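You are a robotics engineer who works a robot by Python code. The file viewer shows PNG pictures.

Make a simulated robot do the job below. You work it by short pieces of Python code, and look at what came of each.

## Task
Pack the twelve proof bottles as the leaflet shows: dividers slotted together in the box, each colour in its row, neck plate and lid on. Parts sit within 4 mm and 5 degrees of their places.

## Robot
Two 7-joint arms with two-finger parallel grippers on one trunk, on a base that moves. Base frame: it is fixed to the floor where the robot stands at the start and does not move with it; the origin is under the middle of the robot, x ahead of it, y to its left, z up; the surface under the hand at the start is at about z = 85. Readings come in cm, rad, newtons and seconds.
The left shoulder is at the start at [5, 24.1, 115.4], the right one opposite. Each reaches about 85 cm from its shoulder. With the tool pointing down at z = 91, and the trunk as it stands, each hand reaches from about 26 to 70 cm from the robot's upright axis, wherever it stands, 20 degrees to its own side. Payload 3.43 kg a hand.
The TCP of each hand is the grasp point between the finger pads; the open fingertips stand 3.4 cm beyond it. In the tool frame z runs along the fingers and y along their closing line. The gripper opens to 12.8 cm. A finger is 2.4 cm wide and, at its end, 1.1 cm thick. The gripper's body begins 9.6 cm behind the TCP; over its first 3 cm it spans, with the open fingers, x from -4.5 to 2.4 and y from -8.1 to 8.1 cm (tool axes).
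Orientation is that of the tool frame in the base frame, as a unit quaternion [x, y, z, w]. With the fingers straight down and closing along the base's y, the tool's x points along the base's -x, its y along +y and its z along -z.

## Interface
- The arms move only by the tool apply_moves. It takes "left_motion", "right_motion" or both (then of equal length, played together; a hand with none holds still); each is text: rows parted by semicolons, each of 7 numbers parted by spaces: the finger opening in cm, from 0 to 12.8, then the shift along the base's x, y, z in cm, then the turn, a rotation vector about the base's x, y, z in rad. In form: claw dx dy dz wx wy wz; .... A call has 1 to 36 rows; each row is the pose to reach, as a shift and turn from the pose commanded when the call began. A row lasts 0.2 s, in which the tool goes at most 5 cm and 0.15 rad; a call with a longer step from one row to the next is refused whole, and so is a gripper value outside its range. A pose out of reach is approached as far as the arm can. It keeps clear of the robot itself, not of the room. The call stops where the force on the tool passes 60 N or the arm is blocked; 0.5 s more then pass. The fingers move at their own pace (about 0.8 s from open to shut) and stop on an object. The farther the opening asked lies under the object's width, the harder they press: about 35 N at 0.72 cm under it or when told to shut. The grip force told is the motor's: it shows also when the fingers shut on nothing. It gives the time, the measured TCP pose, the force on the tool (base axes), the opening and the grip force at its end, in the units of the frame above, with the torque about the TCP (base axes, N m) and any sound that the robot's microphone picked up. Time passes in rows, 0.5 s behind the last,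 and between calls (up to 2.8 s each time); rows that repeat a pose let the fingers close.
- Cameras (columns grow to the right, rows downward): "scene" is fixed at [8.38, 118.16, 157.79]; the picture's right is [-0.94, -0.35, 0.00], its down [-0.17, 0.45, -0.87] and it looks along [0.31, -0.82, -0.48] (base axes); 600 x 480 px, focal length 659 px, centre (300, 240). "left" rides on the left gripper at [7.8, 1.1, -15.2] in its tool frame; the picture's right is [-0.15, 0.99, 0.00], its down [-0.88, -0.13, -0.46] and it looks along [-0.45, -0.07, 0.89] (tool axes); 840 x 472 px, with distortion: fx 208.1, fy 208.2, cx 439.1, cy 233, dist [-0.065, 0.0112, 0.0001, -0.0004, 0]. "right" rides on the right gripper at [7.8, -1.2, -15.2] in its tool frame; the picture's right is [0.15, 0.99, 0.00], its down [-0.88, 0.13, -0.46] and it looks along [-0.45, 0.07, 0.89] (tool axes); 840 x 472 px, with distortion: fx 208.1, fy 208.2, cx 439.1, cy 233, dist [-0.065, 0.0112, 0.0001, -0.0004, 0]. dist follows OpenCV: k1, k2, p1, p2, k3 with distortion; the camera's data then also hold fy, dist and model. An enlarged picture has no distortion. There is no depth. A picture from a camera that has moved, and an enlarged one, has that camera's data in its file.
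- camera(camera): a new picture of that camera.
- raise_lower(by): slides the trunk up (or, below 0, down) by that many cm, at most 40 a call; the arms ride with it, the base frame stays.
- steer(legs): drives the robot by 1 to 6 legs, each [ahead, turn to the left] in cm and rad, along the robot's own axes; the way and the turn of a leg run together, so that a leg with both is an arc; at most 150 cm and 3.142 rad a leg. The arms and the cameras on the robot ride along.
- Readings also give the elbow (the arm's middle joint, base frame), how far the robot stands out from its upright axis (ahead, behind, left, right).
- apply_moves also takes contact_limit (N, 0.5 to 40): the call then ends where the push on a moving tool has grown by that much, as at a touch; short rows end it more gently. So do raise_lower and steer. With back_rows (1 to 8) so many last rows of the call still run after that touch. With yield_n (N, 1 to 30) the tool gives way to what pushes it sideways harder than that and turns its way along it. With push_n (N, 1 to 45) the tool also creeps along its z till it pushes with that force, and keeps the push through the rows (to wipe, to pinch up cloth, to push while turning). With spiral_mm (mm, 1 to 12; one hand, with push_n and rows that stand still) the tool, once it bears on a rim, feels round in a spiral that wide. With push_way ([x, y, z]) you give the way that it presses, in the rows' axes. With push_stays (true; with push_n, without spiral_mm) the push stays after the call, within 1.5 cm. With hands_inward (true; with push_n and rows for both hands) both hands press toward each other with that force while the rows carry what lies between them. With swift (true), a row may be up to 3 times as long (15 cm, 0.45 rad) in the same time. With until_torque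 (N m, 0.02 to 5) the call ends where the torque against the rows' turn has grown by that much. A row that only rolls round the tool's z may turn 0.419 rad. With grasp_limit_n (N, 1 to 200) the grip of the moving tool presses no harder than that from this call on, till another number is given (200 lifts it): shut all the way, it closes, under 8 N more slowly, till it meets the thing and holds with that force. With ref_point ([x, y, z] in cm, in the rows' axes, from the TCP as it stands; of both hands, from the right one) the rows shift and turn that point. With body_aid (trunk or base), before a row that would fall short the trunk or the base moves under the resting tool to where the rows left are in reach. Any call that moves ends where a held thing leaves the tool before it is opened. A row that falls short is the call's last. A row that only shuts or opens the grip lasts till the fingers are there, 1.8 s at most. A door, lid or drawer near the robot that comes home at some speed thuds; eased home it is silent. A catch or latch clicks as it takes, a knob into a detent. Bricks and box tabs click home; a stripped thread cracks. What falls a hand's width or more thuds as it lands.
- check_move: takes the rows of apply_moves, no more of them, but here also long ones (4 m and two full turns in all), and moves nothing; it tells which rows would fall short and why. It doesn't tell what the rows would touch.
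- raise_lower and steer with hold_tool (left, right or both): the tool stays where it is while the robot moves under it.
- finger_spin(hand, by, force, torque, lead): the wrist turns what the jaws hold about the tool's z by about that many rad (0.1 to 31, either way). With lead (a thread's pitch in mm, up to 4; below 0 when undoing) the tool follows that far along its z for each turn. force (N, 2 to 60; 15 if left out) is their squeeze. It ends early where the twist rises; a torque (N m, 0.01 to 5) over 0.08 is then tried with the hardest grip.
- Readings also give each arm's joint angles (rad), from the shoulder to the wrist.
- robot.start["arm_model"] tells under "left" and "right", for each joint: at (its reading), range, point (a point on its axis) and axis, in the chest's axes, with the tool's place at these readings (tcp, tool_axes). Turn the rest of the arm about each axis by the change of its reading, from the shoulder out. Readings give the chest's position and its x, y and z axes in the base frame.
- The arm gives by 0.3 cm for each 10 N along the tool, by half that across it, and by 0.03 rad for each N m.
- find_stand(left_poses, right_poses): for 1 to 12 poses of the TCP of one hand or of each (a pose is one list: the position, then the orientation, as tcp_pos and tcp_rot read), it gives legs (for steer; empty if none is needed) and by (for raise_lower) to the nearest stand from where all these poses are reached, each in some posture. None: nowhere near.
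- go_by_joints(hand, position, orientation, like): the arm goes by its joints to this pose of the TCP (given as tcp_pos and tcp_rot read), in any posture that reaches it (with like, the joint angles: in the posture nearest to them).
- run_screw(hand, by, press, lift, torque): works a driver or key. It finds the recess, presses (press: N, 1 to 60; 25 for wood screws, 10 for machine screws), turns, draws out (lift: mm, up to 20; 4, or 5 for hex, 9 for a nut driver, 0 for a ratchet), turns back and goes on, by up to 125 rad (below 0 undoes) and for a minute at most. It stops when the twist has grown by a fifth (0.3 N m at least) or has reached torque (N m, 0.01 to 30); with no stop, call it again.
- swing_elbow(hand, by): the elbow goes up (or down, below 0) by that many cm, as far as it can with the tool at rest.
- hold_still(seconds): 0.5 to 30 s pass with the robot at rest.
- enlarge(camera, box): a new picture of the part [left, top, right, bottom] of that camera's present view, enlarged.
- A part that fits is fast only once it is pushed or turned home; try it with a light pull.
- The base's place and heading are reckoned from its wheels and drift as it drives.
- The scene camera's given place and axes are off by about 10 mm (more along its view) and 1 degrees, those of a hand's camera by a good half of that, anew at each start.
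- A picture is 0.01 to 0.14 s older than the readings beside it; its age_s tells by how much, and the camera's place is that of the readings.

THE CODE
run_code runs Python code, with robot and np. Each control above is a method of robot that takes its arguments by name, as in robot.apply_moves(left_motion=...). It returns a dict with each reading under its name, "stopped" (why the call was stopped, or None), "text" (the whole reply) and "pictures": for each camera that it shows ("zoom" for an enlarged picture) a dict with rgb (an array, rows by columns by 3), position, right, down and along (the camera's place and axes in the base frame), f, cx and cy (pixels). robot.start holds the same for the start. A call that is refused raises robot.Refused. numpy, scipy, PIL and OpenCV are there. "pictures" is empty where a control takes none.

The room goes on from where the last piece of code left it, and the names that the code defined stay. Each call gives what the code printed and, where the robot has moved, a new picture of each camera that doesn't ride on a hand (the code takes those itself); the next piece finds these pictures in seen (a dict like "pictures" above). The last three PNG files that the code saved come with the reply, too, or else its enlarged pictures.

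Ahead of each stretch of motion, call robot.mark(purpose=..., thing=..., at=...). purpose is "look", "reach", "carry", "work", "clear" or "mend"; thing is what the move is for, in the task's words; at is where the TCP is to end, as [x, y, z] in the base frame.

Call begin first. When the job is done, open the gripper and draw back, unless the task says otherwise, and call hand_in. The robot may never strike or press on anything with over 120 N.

Request:
begin()

```text
The code runs in /workdir/runs/start0.
time: 0.0
left_tcp_pos: [39.41, 19.72, 99.92]
left_tcp_rot: [-0.001, 1.0, -0.001, 0.0]
left_ft_force: [-0.6, 0.0, 0.3]
left_moment: [0.04, -0.02, 0.05]
left_gripper_width: 12.82
left_grasp_force: 0.1
left_joint angles: [1.635, 0.855, -1.368, 2.028, 1.723, -1.775, 1.194]
left_elbow: [26.72, 46.26, 117.16]
right_tcp_pos: [29.6, -7.03, 110.49]
right_tcp_rot: [0.0, 1.0, 0.0, 0.0]
right_ft_force: [0.6, 0.1, -0.5]
right_moment: [0.0, 0.02, 0.01]
right_gripper_width: 12.82
right_grasp_force: 0.0
right_joint angles: [1.85, 0.428, -1.182, 2.04, -1.094, 1.881, -1.401]
right_elbow: [32.8, -35.44, 123.81]
trunk travel left (down, up): [-32.5, 7.6]
robot x, y, heading: [-0.09, -0.04, -0.001]
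stands out: [43.9, 28.0, 52.6, 41.7]
chest position: [-0.04, -0.04, 115.44]
chest axes: [[1.0, 0.0, 0.0], [0.0, 1.0, 0.0], [0.0, 0.0, 1.0]]
at 0 s; pictures: scene
```

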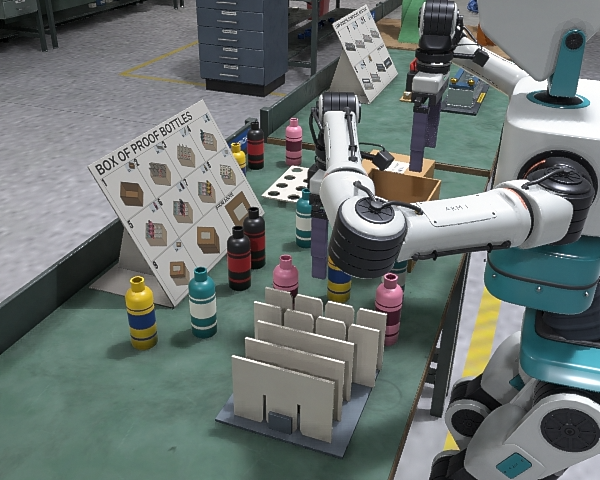

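```python
from PIL import Image
import cv2, json
def save(p,name): Image.fromarray(np.asarray(p['rgb']).astype(np.uint8)).save(name)
print(robot.start.keys())
print(robot.start['arm_model'])
L=robot.camera(camera='left'); R=robot.camera(camera='right')
print(L['text']); print(L['pictures'].keys())
pl=L['pictures']['left']; pr=R['pictures']['right']
print({k:v for k,v in pl.items() if k!='rgb'})
save(pl,'l.png'); save(pr,'r.png')
z=robot.enlarge(camera='scene',box=[80,90,280,310])
save(z['pictures']['zoom'],'z.png')
print({k:v for k,v in z['pictures']['zoom'].items() if k!='rgb'}, z['pictures']['zoom']['rgb'].shape)
```

```text
dict_keys(['stopped', 'text', 'time', 'left_tcp_pos', 'left_tcp_rot', 'left_ft_force', 'left_moment', 'left_gripper_width', 'left_grasp_force', 'left_joint angles', 'left_elbow', 'right_tcp_pos', 'right_tcp_rot', 'right_ft_force', 'right_moment', 'right_gripper_width', 'right_grasp_force', 'right_joint angles', 'right_elbow', 'trunk travel left (down, up)', 'robot x, y, heading', 'stands out', 'chest position', 'chest axes', 'pictures', 'arm_model'])
{'left': {'at': [1.6345, 0.85539, -1.36764, 2.02755, 1.72194, -1.77587, 1.19398], 'range': [[-1.15192, 2.96706], [-0.40143, 2.56563], [-2.56563, 2.56563], [0.03491, 2.51327], [-2.86234, 2.86234], [-2.00713, 2.00713], [-3.00197, 3.00197]], 'point': [[5.0, 17.68, 0.0], [5.0, 24.12, 0.0], [11.09, 31.13, 0.39], [26.74, 46.23, 1.79], [32.03, 38.29, 4.05], [39.42, 19.73, 8.22], [39.42, 19.73, 2.72]], 'axis': [[0.0, -1.0, 0.0], [-0.0637, 0.0, 0.998], [-0.6546, -0.7548, -0.0418], [0.2144, -0.1323, -0.9677], [-0.3619, 0.9095, -0.2045], [-0.9292, -0.3697, 0.0002], [-0.0001, 0.001, 1.0]], 'slides': [False, False, False, False, False, False, False], 'tcp': [39.42, 19.71, -15.38], 'tool_axes': [[-1.0, -0.0019, -0.0001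], [-0.0019, 1.0, -0.001], [0.0001, -0.001, -1.0]]}, 'right': {'at': [1.85022, 0.42813, -1.18176, 2.04012, -1.0945, 1.88164, -1.4022], 'range': [[-1.15192, 2.96706], [-0.40143, 2.56563], [-2.56563, 2.56563], [0.03491, 2.51327], [-2.86234, 2.86234], [-2.00713, 2.00713], [-3.00197, 3.00197]], 'point': [[5.0, -17.67, 0.0], [5.0, -24.11, 0.0], [13.13, -27.98, 2.33], [32.64, -35.3, 8.72], [32.91, -26.27, 12.53], [29.65, -7.12, 18.78], [29.65, -7.12, 13.28]], 'axis': [[0.0, -1.0, 0.0], [0.2758, 0.0, -0.9612], [0.8745, -0.4151, 0.2509], [-0.4065, -0.345, 0.846], [-0.1595, 0.9385, 0.3061], [-0.9859, -0.1675, 0.0], [0.0, 0.0003, -1.0]], 'slides': [False, False, False, False, False, False, False], 'tcp': [29.65, -7.12, -4.82], 'tool_axes': [[-1.0, 0.0002, 0.0], [0.0002, 1.0, 0.0003], [0.0, 0.0003, -1.0]]}}
taken
dict_keys(['left'])
{'position': array([ 31.46,  20.79, 115.12]), 'right': array([ 1.432e-01,  9.897e-01, -7.000e-04]), 'down': array([ 0.8814, -0.1273,  0.4548]), 'along': array([ 0.4501, -0.0657, -0.8906]), 'f': 208.1, 'cx': 439.1, 'cy': 233.0, 'fy': 208.2, 'dist': array([-0.065 ,  0.0112,  0.0001, -0.0004,  0.    ]), 'model': 'radial', 'age_s': 0.086}
{'position': array([  8.38, 118.16, 157.79]), 'right': array([-0.9371, -0.3491,  0.    ]), 'down': array([-0.1692,  0.4542, -0.8747]), 'along': array([ 0.3053, -0.8197, -0.4847]), 'f': 1438.7, 'cx': 561.8, 'cy': 327.3, 'age_s': 0.084} (480, 600, 3)
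at 0 s; pictures: l.png, r.png, z.png
```

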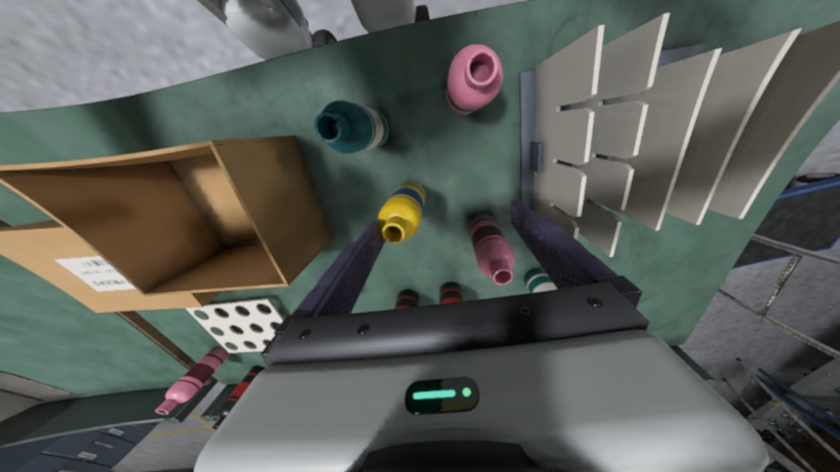

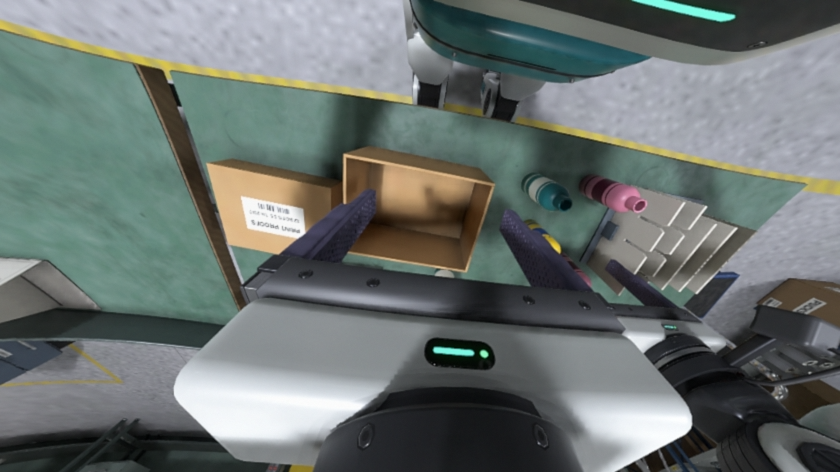

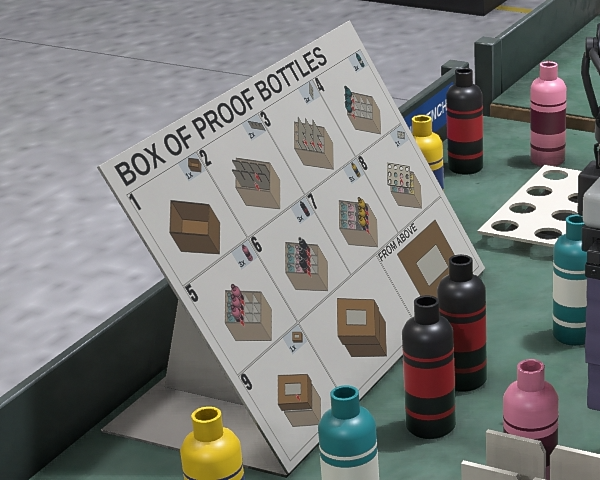

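```python
def zoom(cam,box):
    return robot.enlarge(camera=cam,box=list(map(float,box)))['pictures']['zoom']
def proj(p,X):
    X=np.atleast_2d(np.array(X,float)); d=X-p['position']
    x=d@p['right']/(d@p['along']); y=d@p['down']/(d@p['along'])
    if 'dist' in p and p.get('dist') is not None:
        k1,k2,p1,p2,k3=p['dist']; r2=x*x+y*y; s=1+k1*r2+k2*r2*r2+k3*r2**3
        x,y=x*s+2*p1*x*y+p2*(r2+2*x*x), y*s+p1*(r2+2*y*y)+2*p2*x*y
    return np.stack([p['f']*x+p['cx'],p.get('fy',p['f'])*y+p['cy']],1)
def ray(p,u,v):
    x=(u-p['cx'])/p['f']; y=(v-p['cy'])/p.get('fy',p['f'])
    if 'dist' in p and p.get('dist') is not None:
        k1,k2,p1,p2,k3=p['dist']; x0,y0=x,y
        for _ in range(60):
            r2=x*x+y*y; s=1+k1*r2+k2*r2*r2+k3*r2**3
            x=(x0-(2*p1*x*y+p2*(r2+2*x*x)))/s; y=(y0-(p1*(r2+2*y*y)+2*p2*x*y))/s
    d=p['along']+x*p['right']+y*p['down']; return d/np.linalg.norm(d)
def hit(p,u,v,z):
    d=ray(p,u,v); t=(z-p['position'][2])/d[2]; return p['position']+t*d
zs=[zoom('scene',b) for b in ([100,130,200,210],[160,105,260,185],[120,195,220,275],[170,170,270,250],[135,235,235,315])]
S0=robot.camera(camera='scene')['pictures']['scene']
for z in zs: print(z['rgb'].shape,z['f'],z['cx'],z['cy'])
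# mosaic in scene px x6
def to_scene(z): 
    s=z['f']/S0['f']; return s, z['cx']-s*S0['cx'], z['cy']-s*S0['cy']
quad=np.float32([[99,165],[352,22],[485,270],[290,474]])
zz=z=None
z0=zoom('scene',[80,90,280,310])
s,ox,oy=to_scene(z0); q=(quad-np.float32([ox,oy]))/s
print(q)
W,H=1500,1300
Hm=cv2.getPerspectiveTransform(np.float32([[0,0],[W,0],[W,H],[0,H]]),np.float32(q))
def warp(z):
    s,ox,oy=to_scene(z); A=np.array([[s,0,ox],[0,s,oy],[0,0,1]])@Hm
    im=cv2.warpPerspective(z['rgb'],A,(W,H),flags=cv2.WARP_INVERSE_MAP|cv2.INTER_CUBIC)
    m=cv2.warpPerspective(np.ones(z['rgb'].shape[:2],np.uint8),A,(W,H),flags=cv2.WARP_INVERSE_MAP|cv2.INTER_NEAREST)
    m=cv2.erode(m,np.ones((9,9),np.uint8))
    return im,m
out,_=warp(z0)
for z in zs:
    im,m=warp(z); out[m>0]=im[m>0]
Image.fromarray(out).save('leaf.png')
```

```text
(480, 600, 3) 3956.4 1200.0 660.0
(480, 600, 3) 3956.4 840.0 810.0
(480, 600, 3) 3956.4 1080.0 270.0
(480, 600, 3) 3956.4 780.0 420.0
(480, 600, 3) 3956.4 990.0 30.0
[[ 87.88467 165.61296]
 [203.84225 100.07172]
 [264.8002  213.73766]
 [175.42577 307.23706]]
at 0 s; pictures: leaf.png
```

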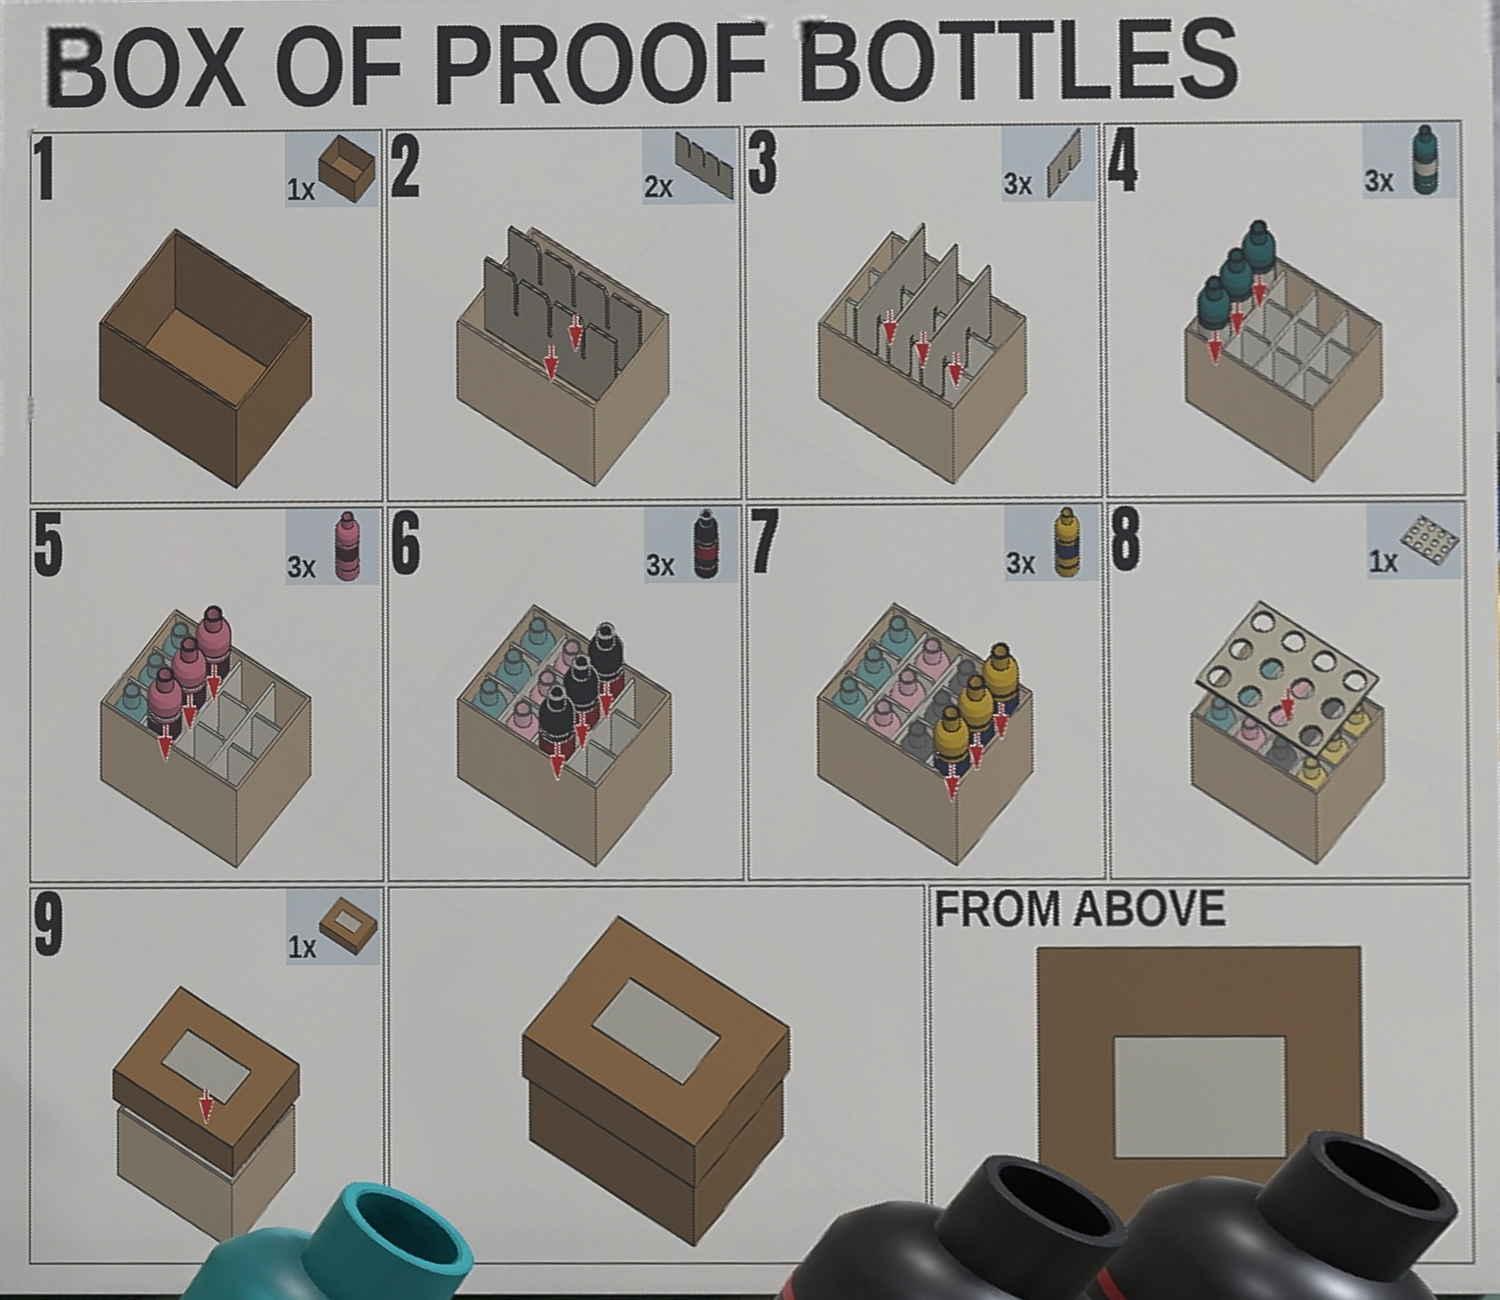

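```python
zr=zoom('scene',[200,275,410,465]); save(zr,'a.png')
zb=zoom('scene',[220,100,450,280]); save(zb,'b.png')
zrb=zoom('right',[190,120,520,300]); save(zrb,'c.png')
print({k:v for k,v in zrb.items() if k!='rgb'}, zrb['rgb'].shape)
```

```text
{'position': array([ 21.95,  -8.36, 125.87]), 'right': array([-1.450e-01,  9.895e-01, -7.000e-04]), 'down': array([0.881 , 0.1294, 0.4552]), 'along': array([ 0.4505,  0.0653, -0.8904]), 'f': 491.7, 'cx': 643.0, 'cy': 297.3, 'age_s': 0.085} (475, 840, 3)
at 0 s; pictures: a.png, b.png, c.png
```

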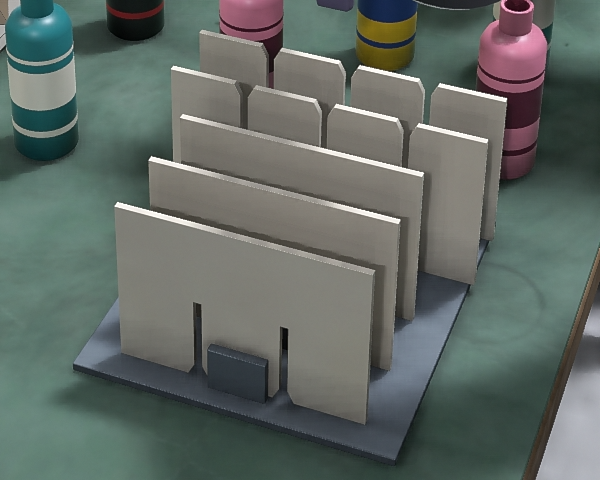

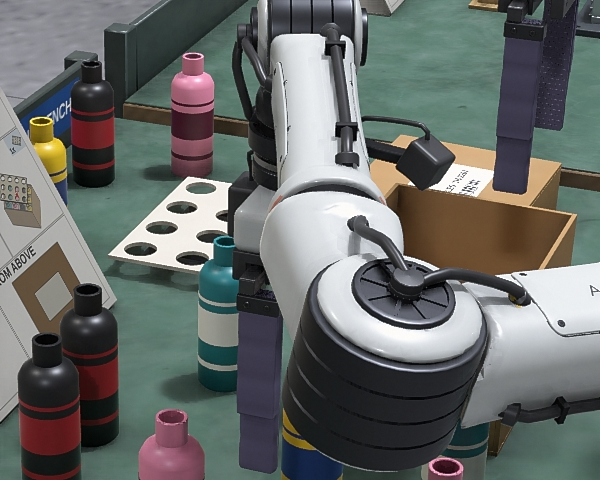

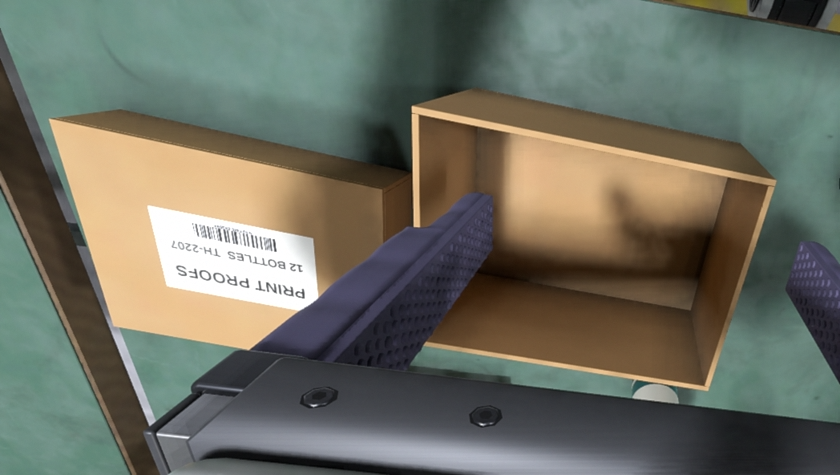

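```python
np.set_printoptions(precision=2,suppress=True,linewidth=150)
for uv in [(471,90),(741,143),(122,110)]: print(hit(zrb,*uv,85))
for z in (94,95,96,97):
    print(z,[hit(zrb,*uv,z) for uv in [(412,107),(775,181),(709,389)]])
for z in (88,89,90):
    print(z,[hit(zrb,*uv,z) for uv in [(51,119),(383,189),(114,326)]])
zl1=zoom('left',[490,0,840,280]); save(zl1,'a.png')
zl2=zoom('left',[0,100,360,330]); save(zl2,'b.png')
zl3=zoom('left',[140,270,340,430]); save(zl3,'c.png')
```

```text
[ 26.85 -21.03  85.  ]
[27.69  0.42 85.  ]
[ 32.27 -48.05  85.  ]
94 [array([ 27.26, -21.8 ,  94.  ]), array([28.44,  1.23, 94.  ]), array([45.5 ,  0.43, 94.  ])]
95 [array([ 27.09, -21.38,  95.  ]), array([28.23,  0.93, 95.  ]), array([44.76,  0.16, 95.  ])]
96 [array([ 26.93, -20.96,  96.  ]), array([28.03,  0.63, 96.  ]), array([44.02, -0.12, 96.  ])]
97 [array([ 26.76, -20.53,  97.  ]), array([27.83,  0.33, 97.  ]), array([43.28, -0.4 , 97.  ])]
88 [array([ 32.92, -50.48,  88.  ]), array([ 34.69, -26.96,  88.  ]), array([ 50.82, -51.87,  88.  ])]
89 [array([ 32.63, -49.37,  89.  ]), array([ 34.35, -26.47,  89.  ]), array([ 50.06, -50.73,  89.  ])]
90 [array([ 32.34, -48.26,  90.  ]), array([ 34.02, -25.98,  90.  ]), array([ 49.29, -49.58,  90.  ])]
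at 0 s; pictures: a.png, b.png, c.png
```

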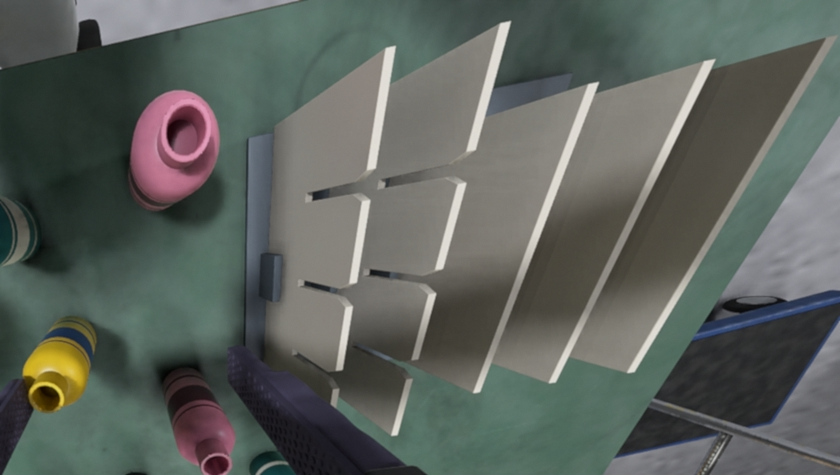

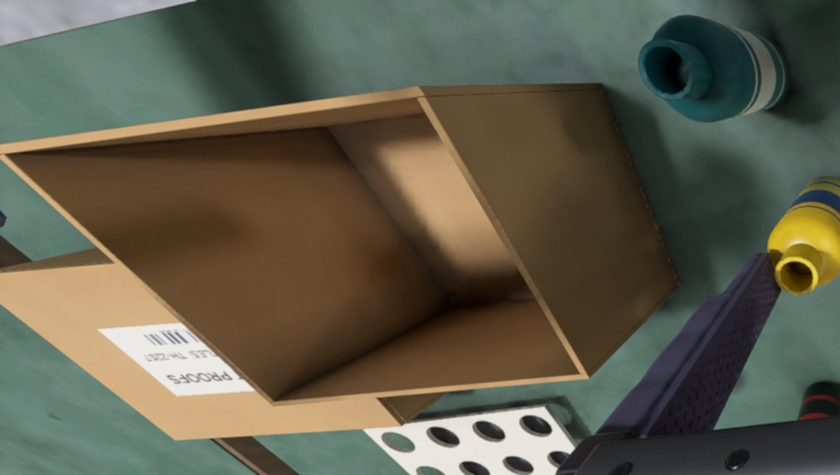

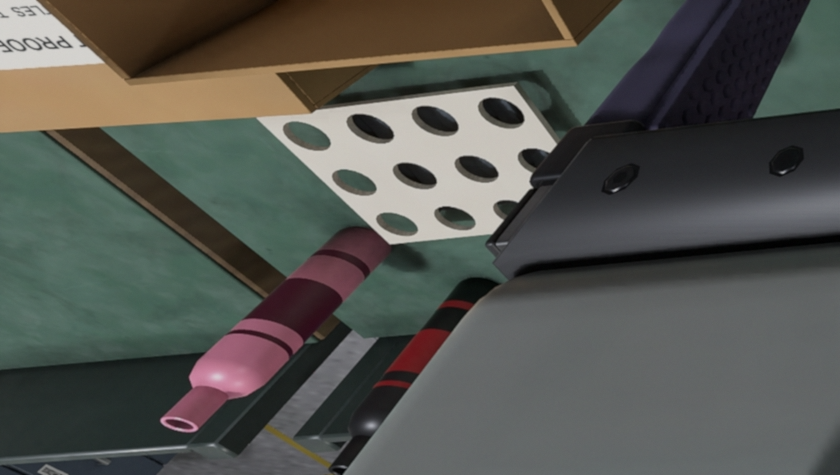

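```python
def tri(obs):
    A=np.zeros((3,3)); b=np.zeros(3); rs=[]
    for p,u,v in obs:
        d=ray(p,u,v); M=np.eye(3)-np.outer(d,d); A+=M; b+=M@p['position']; rs.append((M,p['position']))
    X=np.linalg.solve(A,b)
    return X,[round(float(np.linalg.norm(M@(X-o))),2) for M,o in rs]
print('box NL',tri([(zl2,419,87),(zrb,775,181)]))
print('box FL',tri([(zl2,587,377),(zrb,709,389)]))
print('box NR',tri([(zl2,-4,152),(zrb,412,107),(zb,577,214)]))
print('box FR',tri([(zl2,274,403),(zb,394,183)]))
print('box NLb',tri([(zl2,602,84),(zrb,741,143)]), hit(zl2,602,84,85),hit(zl2,679,284,85))
# dividers tops: near end(x small), far end
sc={'L1':((506,99),(200,31)),'L2':((487,140),(172,68)),'C1':((422,173),(181,116)),'C2':((399,220),(150,158)),'C3':((374,269),(116,204))}
lf={'L1':((390,46),None),'L2':((505,21),(395,435)),'C1':((593,83),(477,392)),'C2':((709,60),(552,382)),'C3':((831,36),(631,372))}
for k in sc:
    for i in (0,1):
        if lf[k][i]: print(k,i,tri([(zr,*sc[k][i]),(zl1,*lf[k][i])]))
print('rack',[hit(zr,*uv,85) for uv in [(73,369),(396,464),(490,245)]])
print('lid',tri([(zl2,175,439),(zrb,114,326),(zb,402,135)]), tri([(zrb,51,119),(zb,561,163)]))
```

```text
box NL (array([28.53,  0.56, 95.91]), [0.49, 0.49])
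box FL (array([44.95,  0.04, 95.83]), [0.65, 0.65])
box NR (array([ 27.28, -21.06,  96.63]), [1.5, 0.55, 1.27])
box FR (array([ 34.59,  11.08, 111.28]), [0.5, 0.5])
box NLb (array([28.52,  0.62, 83.41]), [0.62, 0.62]) [29.23  1.46 85.  ] [45.02  0.79 85.  ]
L1 0 (array([25.86, 32.9 , 96.64]), [0.39, 0.39])
L2 0 (array([25.85, 37.38, 96.61]), [0.3, 0.3])
L2 1 (array([46.23, 37.59, 97.07]), [0.09, 0.09])
C1 0 (array([28.52, 41.84, 96.66]), [0.19, 0.19])
C1 1 (array([43.66, 42.02, 96.96]), [0.09, 0.09])
C2 0 (array([28.49, 46.36, 96.61]), [0.13, 0.13])
C2 1 (array([43.68, 46.49, 96.91]), [0.13, 0.13])
C3 0 (array([28.48, 50.82, 96.63]), [0.06, 0.06])
C3 1 (array([43.7 , 51.06, 96.87]), [0.16, 0.16])
rack [array([46.48, 52.88, 85.  ]), array([26.05, 53.16, 85.  ]), array([25.75, 33.07, 85.  ])]
lid (array([ 50.36, -50.12,  89.91]), [1.93, 0.8, 1.55]) (array([ 31.68, -46.03,  91.98]), [0.08, 0.08])
at 0 s; pictures: none, as the robot has not moved
```

```python
import time
from scipy.spatial.transform import Rotation as Rot
from scipy.optimize import least_squares
t=time.time(); z=zoom('left',[0,0,140,78]); print(time.time()-t,z['f'],z['cx'],z['cy'],z['rgb'].shape)
t=time.time(); z=zoom('left',[370,200,510,278]); print(time.time()-t,z['f'],z['cx'],z['cy'],z['rgb'].shape)
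t=time.time(); z=zoom('left',[0,0,840,472]); print(time.time()-t,z['f'],z['cx'],z['cy'],z['rgb'].shape); save(z,'a.png')
t=time.time(); z=zoom('scene',[0,0,100,80]); print(time.time()-t,z['f'],z['cx'],z['cy'],z['rgb'].shape)
# bottles from scene: neck top centres
zq=zoom('scene',[110,190,330,366]); save(zq,'b.png')
```

```text
1.1765987873077393 1049.3 2365.7 1279.0 (475, 840, 3)
1.2398011684417725 1235.6 414.0 201.0 (475, 840, 3)
1.1058399677276611 194.1 432.9 233.9 (475, 840, 3)
0.6660966873168945 3956.4 1800.0 1440.0 (480, 600, 3)
at 0 s; pictures: a.png, b.png
```

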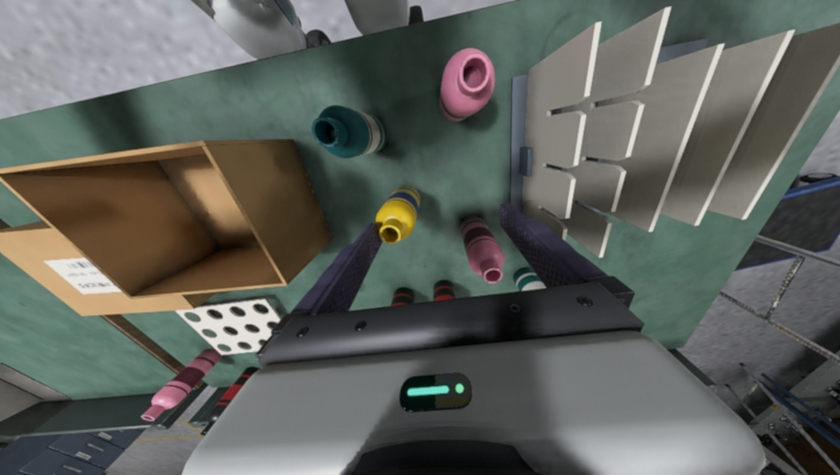

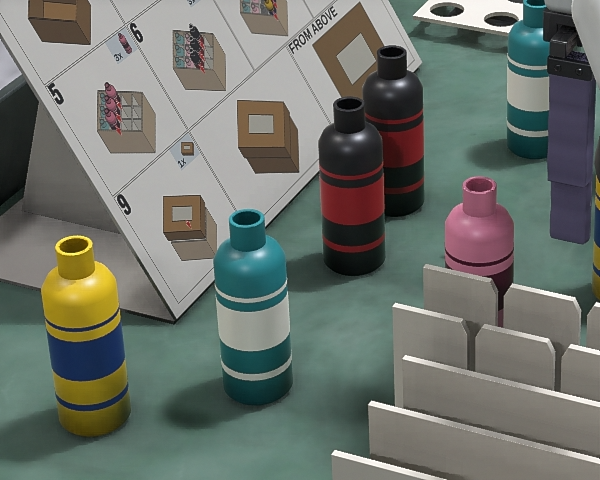

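```python
import pickle
def mosaic(cam,box,scale=4):
    W,H=(600,480) if cam=='scene' else (840,472)
    tw,th=W/scale,H/scale
    l,t,r,b=box
    nx=max(1,int(np.ceil((r-l-tw)/(tw*0.88)-1e-6))+1); ny=max(1,int(np.ceil((b-t-th)/(th*0.85)-1e-6))+1)
    tiles=[]
    for y in np.linspace(t,max(t,b-th),ny):
        for x in np.linspace(l,max(l,r-tw),nx):
            x=min(x,W-tw); y=min(y,H-th)
            tiles.append(zoom(cam,[x,y,x+tw,y+th]))
    F=(659.4 if cam=='scene' else 208.1)*scale
    xs=[];ys=[]
    for z in tiles:
        h,w=z['rgb'].shape[:2]
        xs+=[(0-z['cx'])/z['f'],(w-z['cx'])/z['f']]; ys+=[(0-z['cy'])/z['f'],(h-z['cy'])/z['f']]
    cx=-min(xs)*F; cy=-min(ys)*F; Wm=int((max(xs)-min(xs))*F); Hh=int((max(ys)-min(ys))*F)
    acc=np.zeros((Hh,Wm,3),np.float32); wt=np.zeros((Hh,Wm),np.float32)
    for z in tiles:
        h,w=z['rgb'].shape[:2]; s=z['f']/F
        # index coordinates: centre of pixel i is i ; given cx is in edge coordinates
        A=np.array([[s,0,z['cx']-0.5-s*cx],[0,s,z['cy']-0.5-s*cy]])
        wx=np.minimum(np.arange(w),np.arange(w)[::-1])[None,:]; wy=np.minimum(np.arange(h),np.arange(h)[::-1])[:,None]
        ww=np.clip(np.minimum(wx,wy)-2,0,30).astype(np.float32)**2
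        im=cv2.warpAffine(z['rgb'].astype(np.float32),A,(Wm,Hh),flags=cv2.WARP_INVERSE_MAP|cv2.INTER_LINEAR)
        m=cv2.warpAffine(ww,A,(Wm,Hh),flags=cv2.WARP_INVERSE_MAP|cv2.INTER_LINEAR)
        acc+=im*m[...,None]; wt+=m
    rgb=np.clip(acc/np.maximum(wt,1e-6)[...,None],0,255).astype(np.uint8)
    z=tiles[0]
    Rm=np.stack([z['right'],z['down'],z['along']],1); U,_,Vt=np.linalg.svd(Rm); Rm=U@Vt
    return dict(cam=cam,rgb=rgb,f=F,cx=cx,cy=cy,pos0=np.array(z['position'],float),R0=Rm)
CAL={c:np.zeros(6) for c in ('left','right','scene')}
def pose(v,cal=None):
    c=(cal or CAL)[v['cam']]
    p=v['pos0']+v['R0']@c[3:]; Rm=v['R0']@Rot.from_rotvec(c[:3]).as_matrix()
    return p,Rm
def P(v,X,cal=None):
    p,Rm=pose(v,cal); d=(np.atleast_2d(np.array(X,float))-p)@Rm
    return np.stack([v['f']*d[:,0]/d[:,2]+v['cx'],v['f']*d[:,1]/d[:,2]+v['cy']],1)
def RAY(v,u,w,cal=None):
    p,Rm=pose(v,cal); d=Rm@np.array([(u-v['cx'])/v['f'],(w-v['cy'])/v['f'],1]); return p,d/np.linalg.norm(d)
def HIT(v,u,w,z,cal=None):
    p,d=RAY(v,u,w,cal); return p+d*(z-p[2])/d[2]
def TRI(obs,cal=None):
    A=np.zeros((3,3)); b=np.zeros(3); rs=[]
    for v,u,w in obs:
        p,d=RAY(v,u,w,cal); M=np.eye(3)-np.outer(d,d); A+=M; b+=M@p; rs.append((M,p))
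    X=np.linalg.solve(A,b); return X,[round(float(np.linalg.norm(M@(X-o))),2) for M,o in rs]
def show(v,name,box=None,maxw=1500,gain=1.0,lines=None,pts=None,grid=True):
    im=v['rgb']; h,w=im.shape[:2]
    l,t,r,b=[int(x) for x in (box or (0,0,w,h))]; l=max(l,0);t=max(t,0);r=min(r,w);b=min(b,h)
    s=min(maxw/(r-l),1200/(b-t))
    c=cv2.resize(im[t:b,l:r],None,fx=s,fy=s,interpolation=cv2.INTER_AREA if s<1 else cv2.INTER_CUBIC)
    if gain!=1: c=(255*(c/255.)**(1/gain)).astype(np.uint8)
    c=np.ascontiguousarray(c)
    f=lambda q:(int(round(((q[0]-l+.5)*s-.5)*16)),int(round(((q[1]-t+.5)*s-.5)*16)))
    for ln in (lines or []):
        q=P(v,ln)
        for a,b_ in zip(q[:-1],q[1:]):
            if np.abs(a).max()<2e4 and np.abs(b_).max()<2e4: cv2.line(c,f(a),f(b_),(255,0,0),1,cv2.LINE_AA,4)
    for q in (pts if pts is not None else []): cv2.circle(c,f(q),24,(0,255,255),-1,cv2.LINE_AA,4)
    if grid:
        st=[k for k in (10,20,50,100,200,500) if k*s>=70][0]
        for x in range((l//st+1)*st,r,st):
            X=int((x-l)*s); cv2.line(c,(X,0),(X,10),(255,255,0),1); cv2.putText(c,str(x),(X-16,24),0,0.42,(255,255,0),1,cv2.LINE_AA)
        for y in range((t//st+1)*st,b,st):
            Y=int((y-t)*s); cv2.line(c,(0,Y),(10,Y),(255,255,0),1); cv2.putText(c,str(y),(12,Y+4),0,0.42,(255,255,0),1,cv2.LINE_AA)
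    Image.fromarray(c).save(name); print(name,'origin',(l,t),'scale',round(s,4))
V={}
t=time.time()
V['l0']=mosaic('left',[0,0,840,420],4); V['r0']=mosaic('right',[190,110,780,330],5); V['s0']=mosaic('scene',[110,105,450,465],5)
print(time.time()-t,[(k,v['rgb'].shape) for k,v in V.items()])
show(V['l0'],'a.png'); show(V['r0'],'b.png'); show(V['s0'],'c.png')
```

```text
61.2531578540802 [('l0', (1854, 3618, 3)), ('r0', (1239, 3245, 3)), ('s0', (1800, 1700, 3))]
a.png origin (0, 0) scale 0.4146
b.png origin (0, 0) scale 0.4622
c.png origin (0, 0) scale 0.6667
at 0 s; pictures: a.png, b.png, c.png
```

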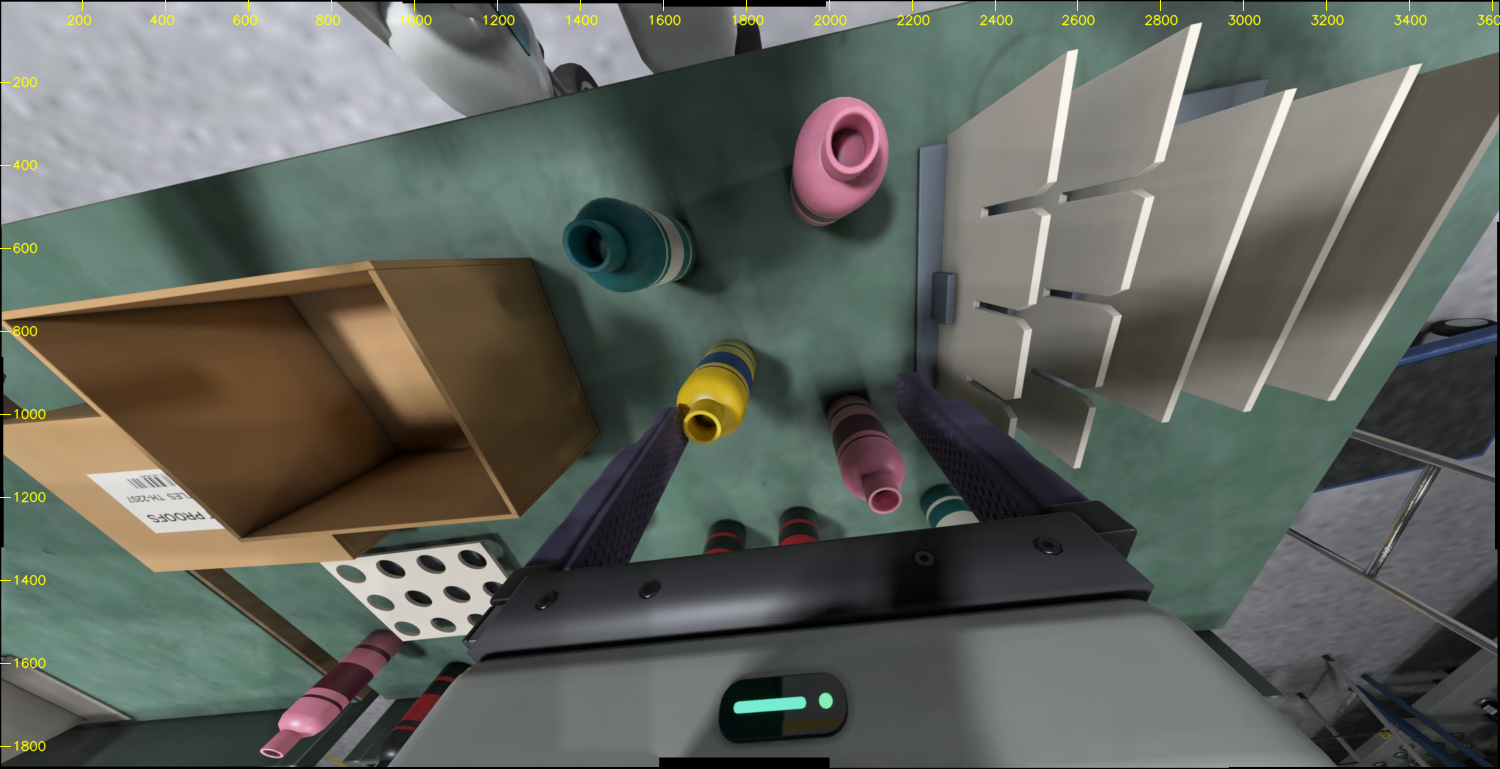

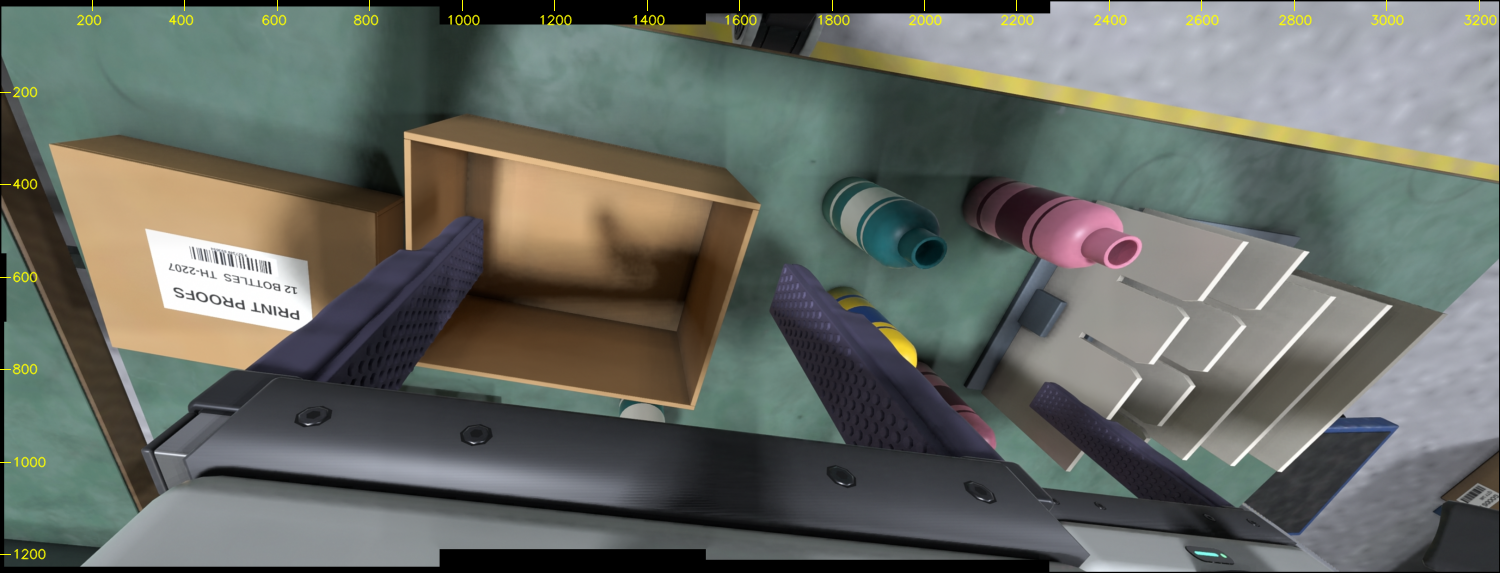

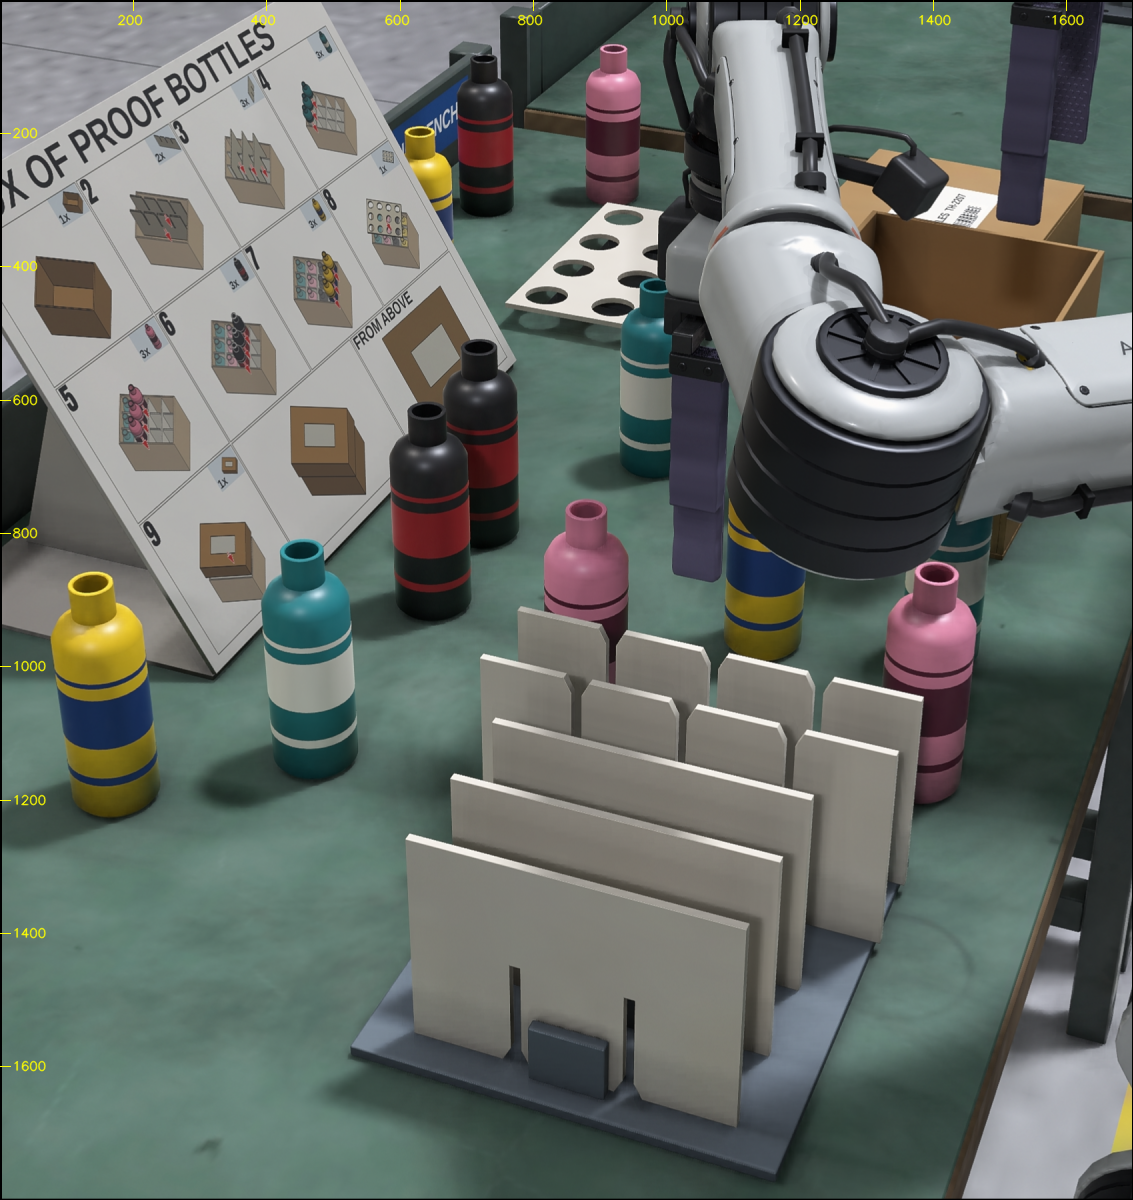

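```python
def Rz(a): c,s=np.cos(a),np.sin(a); return np.array([[c,-s,0],[s,c,0],[0,0,1.]])
PAR=dict(zt=85.,bx=36.4,by=-10.3,ba=0.04,bW=16.1,bL=21.3,bH=11.3,bt=0.3,bf=0.3,
 lx=41.,ly=-37.,la=0.05,lW=17.,lL=22.,lH=5.,
 rx=36.,ry=42.,ra=0.,rs=4.5,rb=0.5,dL=20.4,dC=15.2,dH=11.,dt=0.4)
for k in ('L1','L2','C1','C2','C3'): PAR[k+'dy']=0.;PAR[k+'dx']=0.;PAR[k+'tl']=0.
for c in CAL:
    for i in range(6): PAR[f'{c}{i}']=0.
PRI={'zt':(85,0.3),'bt':(0.3,0.05),'bf':(0.3,0.1),'dt':(0.4,0.1)}
for k in ('L1','L2','C1','C2','C3'): PRI[k+'dy']=(0,0.03);PRI[k+'dx']=(0,0.03);PRI[k+'tl']=(0,0.005)
for c in CAL:
    for i in range(6): PRI[f'{c}{i}']=(0,(0.012 if c=='scene' else 0.007) if i<3 else (0.9 if c=='scene' else 0.45))
def calof(q): return {c:np.array([q[f'{c}{i}'] for i in range(6)]) for c in CAL}
def boxpt(q,sx,sy,top,inner=False):
    t=q['bt'] if inner else 0
    z=q['bH'] if top else (q['bf'] if inner else 0)
    return np.array([q['bx'],q['by'],q['zt']])+Rz(q['ba'])@np.array([sx*(q['bW']/2-t),sy*(q['bL']/2-t),z])
def lidpt(q,sx,sy,top): return np.array([q['lx'],q['ly'],q['zt']])+Rz(q['la'])@np.array([sx*q['lW']/2,sy*q['lL']/2,q['lH']*top])
DI={'L1':-2,'L2':-1,'C1':0,'C2':1,'C3':2}
def divpt(q,k,sx,sy,top):
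    Ln=q['dL'] if k[0]=='L' else q['dC']
    return np.array([q['rx'],q['ry'],q['zt']])+Rz(q['ra'])@np.array([sx*Ln/2+q[k+'dx'],DI[k]*q['rs']+sy*q['dt']/2+q[k+'dy']+q[k+'tl']*q['dH']*top,q['rb']+q['dH']*top])
OBS=[]
def add(vn,s,fn,args,uv,sig=1.2): OBS.append((vn,fn,args,(np.array(uv,float)+.5)/s-.5,sig/s))
s=0.4146
for a,uv in [((-1,1,1),(370,262)),((1,1,1),(519,517)),((1,-1,1),(240,541)),((-1,1,0),(531,258)),((1,1,0),(598,434)),((1,-1,0,True),(397,453))]: add('l0',s,boxpt,a,uv)
for k,sx,a,b in [('L1',-1,(1068,51),(1078,50)),('L2',-1,(1191,25),(1202,23)),('C1',-1,(1286,91),(1296,89)),('C2',-1,(1411,66),(1422,64)),('L2',1,(1075,468),(1080,467)),('C1',1,(1163,422),(1169,421)),('C2',1,(1244,412),(1250,410)),('C3',1,(1328,401),(1334,400))]:
    add('l0',s,divpt,(k,sx,-1,1),a); add('l0',s,divpt,(k,sx,1,1),b)
add('l0',s,divpt,('L1',-1,-1,0),(947,136),2)
add('l0',s,lidpt,(1,-1,1),(155,572)); add('l0',s,lidpt,(1,1,1),(355,559))
s=0.4622
for a,uv in [((-1,-1,1),(404,132)),((-1,1,1),(761,205)),((1,1,1),(694,409)),((-1,-1,0),(461,116)),((-1,1,0),(727,168)),((1,1,0,True),(677,332))]: add('r0',s,boxpt,a,uv)
for a,uv in [((-1,-1,1),(50,144)),((-1,1,1),(375,213)),((1,-1,1),(112,347)),((-1,-1,0),(120,135))]: add('r0',s,lidpt,a,uv)
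for k,sx,uv in [('L1',-1,(1245,242)),('L2',-1,(1305,252)),('C1',-1,(1332,297)),('C2',-1,(1389,306)),('C3',-1,(1443,314)),('L1',1,(1068,471)),('C1',1,(1185,460)),('C2',1,(1232,466)),('C3',1,(1280,472))]: add('r0',s,divpt,(k,sx,0,1),uv)
s=0.6667
for k,a,b in [('L1',(518,610),(922,700)),('L2',(481,659),(898,754)),('C1',(492,722),(812,799)),('C2',(451,778),(781,861)),('C3',(406,840),(747,928))]:
    add('s0',s,divpt,(k,1,1,1),a); add('s0',s,divpt,(k,-1,1,1),b)
for a,uv in [(('C3',1,1,0),(414,1033)),(('C3',-1,1,0),(737,1126)),(('C2',-1,1,0),(768,1056)),(('C1',-1,1,0),(799,989)),(('L2',-1,1,0),(880,941))]: add('s0',s,divpt,a,uv)
for a,uv in [((-1,-1,1),(1104,251)),((1,-1,1),(878,211)),((-1,1,0),(1003,558))]: add('s0',s,boxpt,a,uv,2)
for a,uv in [((-1,-1,1),(1085,184)),((1,-1,1),(877,149))]: add('s0',s,lidpt,a,uv)
EXTRA=[]
def solve(free=None,obs=None,extra=None,verbose=True,update=True):
    free=free or list(PAR); obs=OBS if obs is None else obs; extra=EXTRA if extra is None else extra
    def res(x):
        q=dict(PAR); q.update(zip(free,x)); cal=calof(q); r=[]
        for vn,fn,a,uv,sg in obs: r.append((P(V[vn],fn(q,*a),cal)[0]-uv)/sg)
        for e in extra: r.append(np.atleast_1d(e(q,cal)))
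        r.append(np.array([(q[k]-m)/sg for k,(m,sg) in PRI.items() if k in free]))
        return np.concatenate(r)
    o=least_squares(res,[PAR[k] for k in free],loss='soft_l1',f_scale=1.5,x_scale='jac')
    cov=np.linalg.pinv(o.jac.T@o.jac); sd=np.sqrt(np.diag(cov))
    if update:
        PAR.update(zip(free,map(float,o.x))); CAL.update(calof(PAR))
    if verbose: print('rms',np.sqrt(np.mean(o.fun**2)).round(2),'n',len(o.fun)); print('  '.join(f'{k}={x:.3f}({s_:.3f})' for k,x,s_ in zip(free,o.x,sd)))
    return o
o=solve()
for (vn,fn,a,uv,sg) in OBS:
    e=P(V[vn],fn(PAR,*a))[0]-uv
    if np.abs(e/sg).max()>1.8: print(vn,fn.__name__,a,e)
```

```text
rms 0.61 n 165
zt=84.741(0.309)  bx=35.961(0.423)  by=-10.208(0.384)  ba=-0.043(0.006)  bW=16.151(0.153)  bL=21.752(0.209)  bH=12.016(0.129)  bt=0.304(0.045)  bf=0.327(0.086)  lx=42.777(0.521)  ly=-37.808(0.582)  la=-0.069(0.007)  lW=17.415(0.183)  lL=22.628(0.255)  lH=5.294(0.108)  rx=36.232(0.387)  ry=42.534(0.413)  ra=0.004(0.006)  rs=4.528(0.044)  rb=0.465(0.152)  dL=20.656(0.183)  dC=15.327(0.135)  dH=11.093(0.111)  dt=0.367(0.026)  L1dy=0.001(0.029)  L1dx=-0.020(0.025)  L1tl=0.001(0.004)  L2dy=-0.002(0.027)  L2dx=-0.014(0.022)  L2tl=0.000(0.004)  C1dy=-0.002(0.027)  C1dx=0.004(0.021)  C1tl=-0.000(0.003)  C2dy=0.004(0.027)  C2dx=0.007(0.022)  C2tl=-0.002(0.004)  C3dy=-0.001(0.028)  C3dx=0.023(0.027)  C3tl=-0.002(0.004)  left0=0.003(0.002)  left1=-0.014(0.003)  left2=0.010(0.005)  left3=0.093(0.330)  left4=-0.248(0.354)  left5=-0.343(0.310)  right0=-0.005(0.003)  right1=0.010(0.003)  right2=-0.006(0.005)  right3=-0.073(0.358)  right4=0.578(0.390)  right5=-0.515(0.384)  scene0=-0.003(0.002)  scene1=-0.004(0.005)  scene2=-0.016(0.003)  scene3=-0.308(0.612)  scene4=0.578(0.377)  scene5=1.216(1.067)
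r0 boxpt (-1, -1, 0) [ 8.65 -2.96]
at 0 s; pictures: none, as the robot has not moved
```

```python
def cl(vn,s,uv): return (V[vn],)+tuple((np.array(uv,float)+.5)/s-.5)
sl,sr,ss=0.4146,0.4622,0.6667
print('pink near',TRI([cl('l0',sl,(853,142)),cl('r0',sr,(1122,252)),cl('s0',ss,(936,572))]))
print('teal near',TRI([cl('l0',sl,(588,244)),cl('r0',sr,(929,252))]))
print('pink mid',TRI([cl('l0',sl,(884,499)),cl('s0',ss,(586,510))]))
print('pink far',TRI([cl('l0',sl,(272,752)),cl('s0',ss,(613,49))]))
zt=98.6
print('yellow mid',HIT(*cl('l0',sl,(702,426)),zt))
for n,uv in dict(Y1=(91,583),T1=(302,550),K1=(427,410),K2=(479,347),T2=(655,285),Y3=(419,133),K3=(484,59)).items(): print(n,HIT(*cl('s0',ss,uv),zt))
for uv in [(505,303),(607,203)]: print('plate',[HIT(*cl('s0',ss,uv),z) for z in (86,87,88)])
print(TRI([cl('s0',ss,(607,203)),cl('l0',sl,(403,641))]))
show(V['l0'],'a.png',box=(1100,850,2850,1650),gain=1.8)
show(V['r0'],'b.png',box=(300,380,2400,1200),gain=1.8)
```

```text
pink near (array([27.63, 24.42, 97.57]), [0.02, 0.06, 0.05])
teal near (array([29.44, 12.24, 97.5 ]), [0.04, 0.04])
pink mid (array([46.3 , 25.31, 97.5 ]), [0.04, 0.04])
pink far (array([ 72.14, -44.09,  97.51]), [0.01, 0.01])
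yellow mid [38.79 15.39 98.6 ]
Y1 [65.34 42.52 98.6 ]
T1 [57.32 35.97 98.6 ]
K1 [58.   20.21 98.6 ]
K2 [58.6  11.92 98.6 ]
T2 [52.03 -0.2  98.6 ]
Y3 [ 77.16 -18.22  98.6 ]
K3 [ 79.52 -34.86  98.6 ]
plate [array([ 70.64, -18.45,  86.  ]), array([ 69.76, -16.52,  87.  ]), array([ 68.89, -14.6 ,  88.  ])]
plate [array([ 70.68, -39.26,  86.  ]), array([ 69.81, -37.05,  87.  ]), array([ 68.93, -34.83,  88.  ])]
(array([ 70.07, -37.71,  86.73]), [0.03, 0.03])
a.png origin (1100, 850) scale 0.8571
b.png origin (300, 380) scale 0.7143
at 0 s; pictures: a.png, b.png
```

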